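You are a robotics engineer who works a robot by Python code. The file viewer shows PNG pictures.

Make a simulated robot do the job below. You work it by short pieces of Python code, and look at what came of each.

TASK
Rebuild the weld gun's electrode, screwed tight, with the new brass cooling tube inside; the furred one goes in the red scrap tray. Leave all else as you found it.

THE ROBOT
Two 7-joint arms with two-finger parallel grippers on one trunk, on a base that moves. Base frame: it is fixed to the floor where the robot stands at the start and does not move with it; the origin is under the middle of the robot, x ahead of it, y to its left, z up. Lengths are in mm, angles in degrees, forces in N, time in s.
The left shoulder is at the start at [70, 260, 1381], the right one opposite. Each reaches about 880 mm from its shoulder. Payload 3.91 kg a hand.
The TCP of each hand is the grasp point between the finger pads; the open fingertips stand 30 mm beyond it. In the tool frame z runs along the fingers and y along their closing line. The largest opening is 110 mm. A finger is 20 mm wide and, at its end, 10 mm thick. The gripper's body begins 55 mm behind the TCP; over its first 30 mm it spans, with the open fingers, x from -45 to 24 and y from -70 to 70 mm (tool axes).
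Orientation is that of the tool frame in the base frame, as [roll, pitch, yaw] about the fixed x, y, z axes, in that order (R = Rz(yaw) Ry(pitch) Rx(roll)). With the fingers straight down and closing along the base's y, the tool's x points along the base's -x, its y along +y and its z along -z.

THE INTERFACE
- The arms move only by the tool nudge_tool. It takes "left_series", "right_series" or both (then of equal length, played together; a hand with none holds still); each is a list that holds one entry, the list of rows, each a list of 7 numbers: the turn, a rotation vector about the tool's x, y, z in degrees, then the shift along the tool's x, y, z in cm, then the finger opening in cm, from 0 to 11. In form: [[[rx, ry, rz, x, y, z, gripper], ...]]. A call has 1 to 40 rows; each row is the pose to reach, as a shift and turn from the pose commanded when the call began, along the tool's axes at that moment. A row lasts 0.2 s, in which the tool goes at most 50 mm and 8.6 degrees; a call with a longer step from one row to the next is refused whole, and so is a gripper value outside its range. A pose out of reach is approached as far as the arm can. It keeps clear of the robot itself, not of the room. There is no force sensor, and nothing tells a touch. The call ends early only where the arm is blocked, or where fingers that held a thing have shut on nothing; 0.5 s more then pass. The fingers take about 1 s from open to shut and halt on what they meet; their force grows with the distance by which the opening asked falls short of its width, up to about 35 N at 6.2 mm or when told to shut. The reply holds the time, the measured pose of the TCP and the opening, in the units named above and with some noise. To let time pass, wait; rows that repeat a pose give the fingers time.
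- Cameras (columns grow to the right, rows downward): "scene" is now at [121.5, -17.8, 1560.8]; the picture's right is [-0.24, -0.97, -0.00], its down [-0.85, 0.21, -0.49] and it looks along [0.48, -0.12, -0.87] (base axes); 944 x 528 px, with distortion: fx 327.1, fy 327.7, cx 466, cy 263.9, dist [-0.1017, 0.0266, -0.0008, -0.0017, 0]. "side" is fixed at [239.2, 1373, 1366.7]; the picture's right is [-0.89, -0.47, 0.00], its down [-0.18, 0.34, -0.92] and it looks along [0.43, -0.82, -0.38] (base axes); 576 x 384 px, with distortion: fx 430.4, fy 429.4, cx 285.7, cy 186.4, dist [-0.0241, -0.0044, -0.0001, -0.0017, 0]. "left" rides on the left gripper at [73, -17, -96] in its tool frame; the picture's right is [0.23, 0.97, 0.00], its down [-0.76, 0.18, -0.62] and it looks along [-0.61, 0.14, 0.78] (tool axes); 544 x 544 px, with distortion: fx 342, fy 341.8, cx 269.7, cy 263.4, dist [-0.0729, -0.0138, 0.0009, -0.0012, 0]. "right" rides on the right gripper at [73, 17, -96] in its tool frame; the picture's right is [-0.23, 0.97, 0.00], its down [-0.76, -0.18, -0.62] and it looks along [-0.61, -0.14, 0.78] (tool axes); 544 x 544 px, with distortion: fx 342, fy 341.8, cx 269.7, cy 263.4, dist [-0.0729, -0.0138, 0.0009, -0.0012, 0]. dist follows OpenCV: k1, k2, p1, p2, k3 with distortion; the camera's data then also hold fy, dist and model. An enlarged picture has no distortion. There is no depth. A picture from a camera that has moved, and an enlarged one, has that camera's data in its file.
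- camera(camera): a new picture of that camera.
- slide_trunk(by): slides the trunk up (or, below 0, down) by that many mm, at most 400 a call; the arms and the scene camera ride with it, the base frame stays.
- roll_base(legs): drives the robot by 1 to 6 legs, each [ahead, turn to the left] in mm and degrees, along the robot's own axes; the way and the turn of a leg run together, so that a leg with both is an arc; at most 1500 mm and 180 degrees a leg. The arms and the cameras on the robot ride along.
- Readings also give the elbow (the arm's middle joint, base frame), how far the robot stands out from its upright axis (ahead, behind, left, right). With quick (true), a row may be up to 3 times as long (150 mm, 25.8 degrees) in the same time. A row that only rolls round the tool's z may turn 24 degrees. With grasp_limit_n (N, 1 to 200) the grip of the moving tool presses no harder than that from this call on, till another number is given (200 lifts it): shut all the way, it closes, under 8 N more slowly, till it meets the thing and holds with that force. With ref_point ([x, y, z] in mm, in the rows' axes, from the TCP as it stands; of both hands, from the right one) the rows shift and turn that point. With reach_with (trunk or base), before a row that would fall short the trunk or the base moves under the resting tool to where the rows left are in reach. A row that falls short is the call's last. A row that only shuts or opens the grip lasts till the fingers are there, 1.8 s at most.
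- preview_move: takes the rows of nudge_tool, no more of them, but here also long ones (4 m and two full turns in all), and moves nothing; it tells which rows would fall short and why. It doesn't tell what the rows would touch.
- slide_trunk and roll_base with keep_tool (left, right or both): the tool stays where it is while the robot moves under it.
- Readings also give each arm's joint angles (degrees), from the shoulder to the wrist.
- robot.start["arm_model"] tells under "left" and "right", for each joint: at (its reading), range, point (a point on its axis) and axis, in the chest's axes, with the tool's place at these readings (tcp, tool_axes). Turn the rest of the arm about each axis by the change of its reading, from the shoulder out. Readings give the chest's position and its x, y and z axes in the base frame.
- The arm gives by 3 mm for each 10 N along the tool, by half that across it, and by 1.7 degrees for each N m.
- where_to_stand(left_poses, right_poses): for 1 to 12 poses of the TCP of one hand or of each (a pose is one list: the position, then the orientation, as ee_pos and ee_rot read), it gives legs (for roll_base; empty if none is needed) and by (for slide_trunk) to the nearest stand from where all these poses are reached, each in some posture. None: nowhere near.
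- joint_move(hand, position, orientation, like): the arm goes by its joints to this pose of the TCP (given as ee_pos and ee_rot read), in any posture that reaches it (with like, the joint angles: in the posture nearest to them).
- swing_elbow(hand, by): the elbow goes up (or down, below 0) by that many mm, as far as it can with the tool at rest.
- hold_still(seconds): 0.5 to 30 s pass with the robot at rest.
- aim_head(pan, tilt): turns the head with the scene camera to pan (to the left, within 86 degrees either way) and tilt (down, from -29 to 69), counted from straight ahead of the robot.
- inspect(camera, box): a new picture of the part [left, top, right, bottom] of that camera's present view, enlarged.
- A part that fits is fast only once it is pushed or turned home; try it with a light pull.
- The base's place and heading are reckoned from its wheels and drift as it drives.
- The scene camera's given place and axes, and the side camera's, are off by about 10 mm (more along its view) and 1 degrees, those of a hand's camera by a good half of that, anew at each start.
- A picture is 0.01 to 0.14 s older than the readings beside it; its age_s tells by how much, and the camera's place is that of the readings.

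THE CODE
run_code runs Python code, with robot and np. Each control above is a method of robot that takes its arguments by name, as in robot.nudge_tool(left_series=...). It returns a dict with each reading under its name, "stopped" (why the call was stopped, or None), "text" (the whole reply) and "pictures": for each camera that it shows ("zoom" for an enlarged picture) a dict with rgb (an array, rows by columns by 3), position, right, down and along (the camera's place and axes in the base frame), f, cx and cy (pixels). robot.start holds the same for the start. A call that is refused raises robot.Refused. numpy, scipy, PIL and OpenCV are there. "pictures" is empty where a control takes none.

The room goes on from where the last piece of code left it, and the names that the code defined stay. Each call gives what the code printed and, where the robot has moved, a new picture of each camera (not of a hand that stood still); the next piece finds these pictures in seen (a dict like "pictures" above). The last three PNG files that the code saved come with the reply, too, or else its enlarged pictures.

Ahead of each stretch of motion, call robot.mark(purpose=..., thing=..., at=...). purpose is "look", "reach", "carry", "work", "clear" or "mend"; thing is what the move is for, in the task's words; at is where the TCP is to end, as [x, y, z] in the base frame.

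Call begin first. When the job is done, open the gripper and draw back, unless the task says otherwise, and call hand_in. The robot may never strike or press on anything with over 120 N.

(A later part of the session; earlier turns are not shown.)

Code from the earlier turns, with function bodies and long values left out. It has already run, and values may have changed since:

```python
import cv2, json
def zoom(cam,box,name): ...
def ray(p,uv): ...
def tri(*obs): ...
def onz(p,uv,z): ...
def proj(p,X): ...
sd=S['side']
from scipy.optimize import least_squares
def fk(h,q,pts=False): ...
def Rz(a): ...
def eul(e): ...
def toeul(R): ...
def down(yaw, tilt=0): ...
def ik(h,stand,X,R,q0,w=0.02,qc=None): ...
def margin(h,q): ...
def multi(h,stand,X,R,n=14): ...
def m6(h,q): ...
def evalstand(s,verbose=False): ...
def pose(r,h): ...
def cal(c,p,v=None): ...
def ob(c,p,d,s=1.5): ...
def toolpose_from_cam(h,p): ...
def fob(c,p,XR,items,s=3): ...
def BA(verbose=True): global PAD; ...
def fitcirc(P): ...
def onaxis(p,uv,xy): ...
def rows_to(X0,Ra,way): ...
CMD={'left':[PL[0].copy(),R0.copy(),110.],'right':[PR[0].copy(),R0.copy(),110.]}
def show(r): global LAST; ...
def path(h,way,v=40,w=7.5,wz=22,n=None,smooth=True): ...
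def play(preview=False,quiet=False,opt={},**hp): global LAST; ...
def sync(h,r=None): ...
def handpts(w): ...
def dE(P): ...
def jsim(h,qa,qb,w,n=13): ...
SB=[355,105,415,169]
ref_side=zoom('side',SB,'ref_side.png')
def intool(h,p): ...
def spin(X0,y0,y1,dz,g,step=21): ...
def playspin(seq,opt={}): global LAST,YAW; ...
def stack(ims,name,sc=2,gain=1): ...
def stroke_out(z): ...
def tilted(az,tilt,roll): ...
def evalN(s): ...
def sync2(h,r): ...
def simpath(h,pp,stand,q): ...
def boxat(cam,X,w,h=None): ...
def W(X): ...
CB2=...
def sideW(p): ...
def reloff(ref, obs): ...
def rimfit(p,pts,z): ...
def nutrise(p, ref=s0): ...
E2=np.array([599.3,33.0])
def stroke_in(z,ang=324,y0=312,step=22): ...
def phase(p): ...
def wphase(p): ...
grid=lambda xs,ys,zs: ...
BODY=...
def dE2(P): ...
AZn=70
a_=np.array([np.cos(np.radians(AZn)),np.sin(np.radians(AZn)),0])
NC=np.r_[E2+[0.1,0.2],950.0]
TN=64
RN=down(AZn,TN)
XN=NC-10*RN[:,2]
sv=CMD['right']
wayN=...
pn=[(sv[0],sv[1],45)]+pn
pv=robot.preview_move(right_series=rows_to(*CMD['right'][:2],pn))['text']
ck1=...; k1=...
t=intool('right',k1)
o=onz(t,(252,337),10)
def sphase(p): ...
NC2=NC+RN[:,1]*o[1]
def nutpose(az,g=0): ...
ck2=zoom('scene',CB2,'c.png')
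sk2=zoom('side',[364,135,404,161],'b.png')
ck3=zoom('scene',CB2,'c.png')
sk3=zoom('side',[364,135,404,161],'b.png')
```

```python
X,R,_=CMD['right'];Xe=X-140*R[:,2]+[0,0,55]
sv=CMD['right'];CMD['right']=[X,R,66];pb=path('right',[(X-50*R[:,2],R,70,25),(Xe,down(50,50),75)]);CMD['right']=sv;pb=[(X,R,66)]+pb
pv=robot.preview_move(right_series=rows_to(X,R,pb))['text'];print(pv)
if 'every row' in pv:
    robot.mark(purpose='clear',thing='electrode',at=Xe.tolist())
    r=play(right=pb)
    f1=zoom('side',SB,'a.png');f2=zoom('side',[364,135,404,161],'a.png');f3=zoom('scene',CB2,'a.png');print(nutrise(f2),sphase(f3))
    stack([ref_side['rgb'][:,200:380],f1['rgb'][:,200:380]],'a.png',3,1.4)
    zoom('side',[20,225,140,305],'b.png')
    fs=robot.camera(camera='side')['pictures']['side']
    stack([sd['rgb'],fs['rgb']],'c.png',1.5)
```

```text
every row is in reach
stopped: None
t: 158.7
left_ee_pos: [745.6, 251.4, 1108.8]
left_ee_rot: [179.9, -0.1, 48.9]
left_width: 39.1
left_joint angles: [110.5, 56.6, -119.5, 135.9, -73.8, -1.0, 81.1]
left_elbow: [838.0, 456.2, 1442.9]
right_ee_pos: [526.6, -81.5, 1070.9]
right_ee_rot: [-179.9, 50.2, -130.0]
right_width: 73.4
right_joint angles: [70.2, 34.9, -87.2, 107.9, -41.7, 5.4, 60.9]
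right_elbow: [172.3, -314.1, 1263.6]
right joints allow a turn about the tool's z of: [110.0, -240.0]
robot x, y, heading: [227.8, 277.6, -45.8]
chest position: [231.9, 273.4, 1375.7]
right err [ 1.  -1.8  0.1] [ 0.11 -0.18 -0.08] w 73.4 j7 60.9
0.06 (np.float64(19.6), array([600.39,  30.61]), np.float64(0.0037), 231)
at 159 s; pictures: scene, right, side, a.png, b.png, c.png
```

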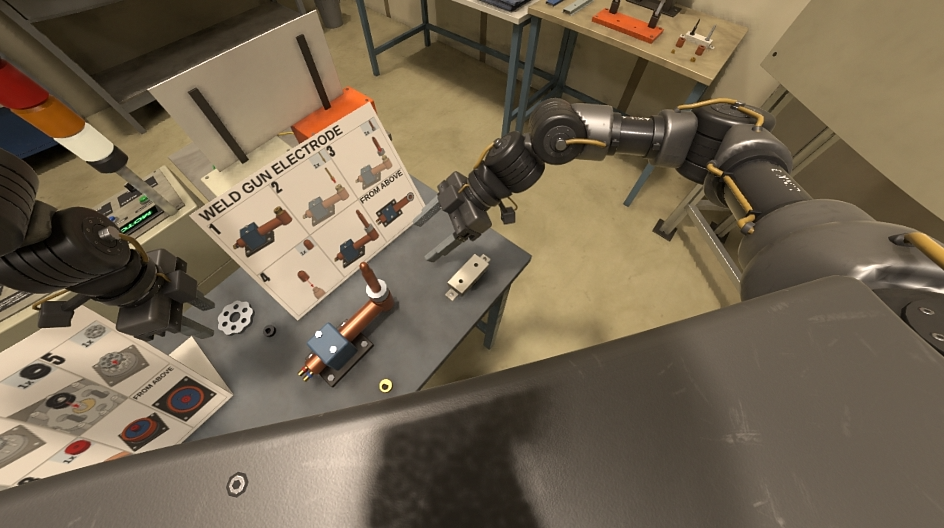

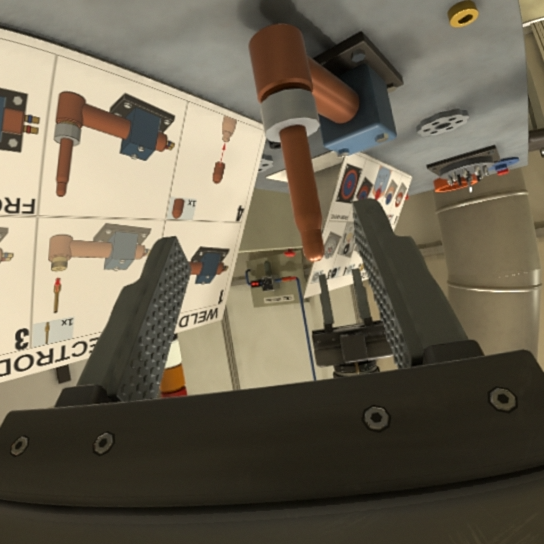

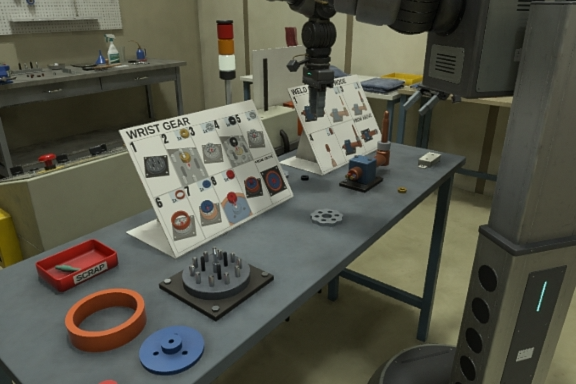

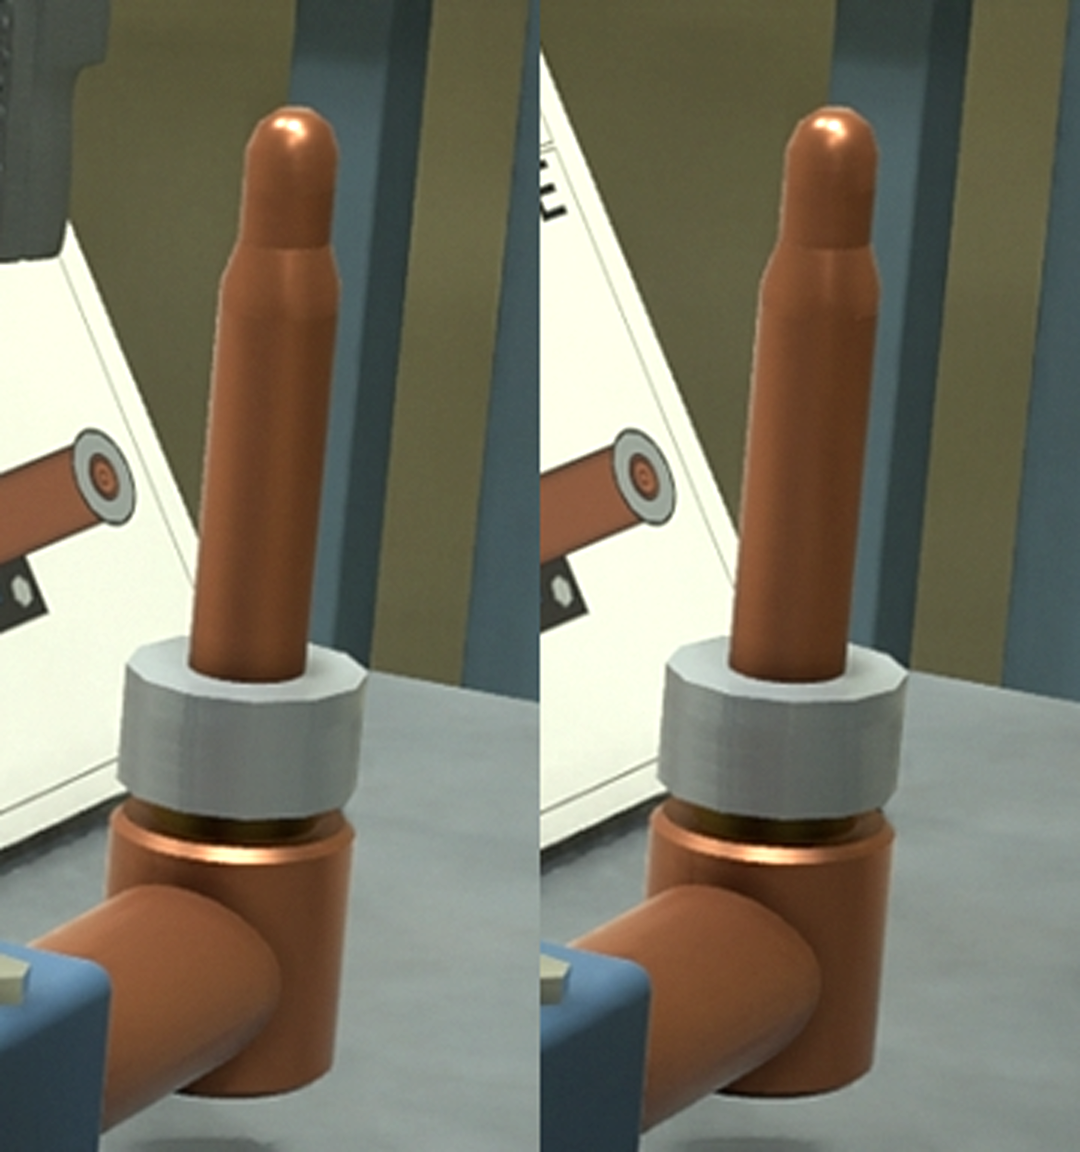

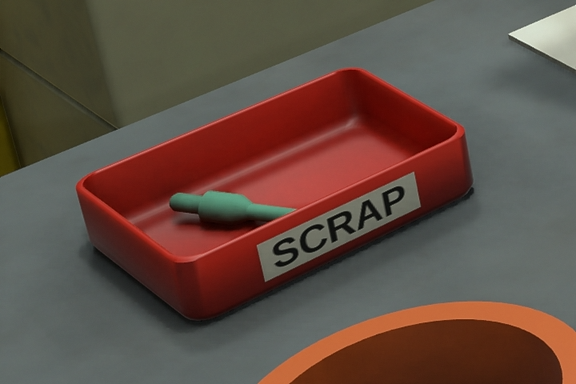

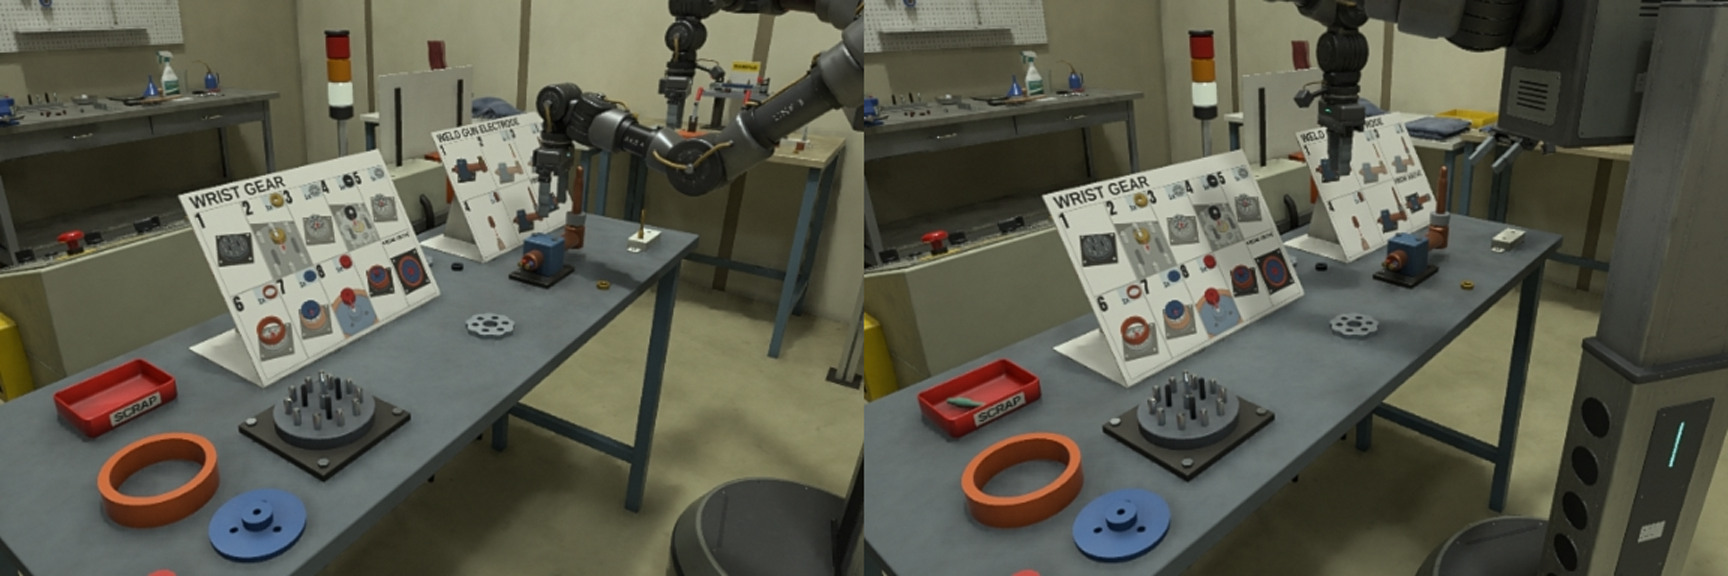

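Request:
hand_in()

```text
Handed in.
```

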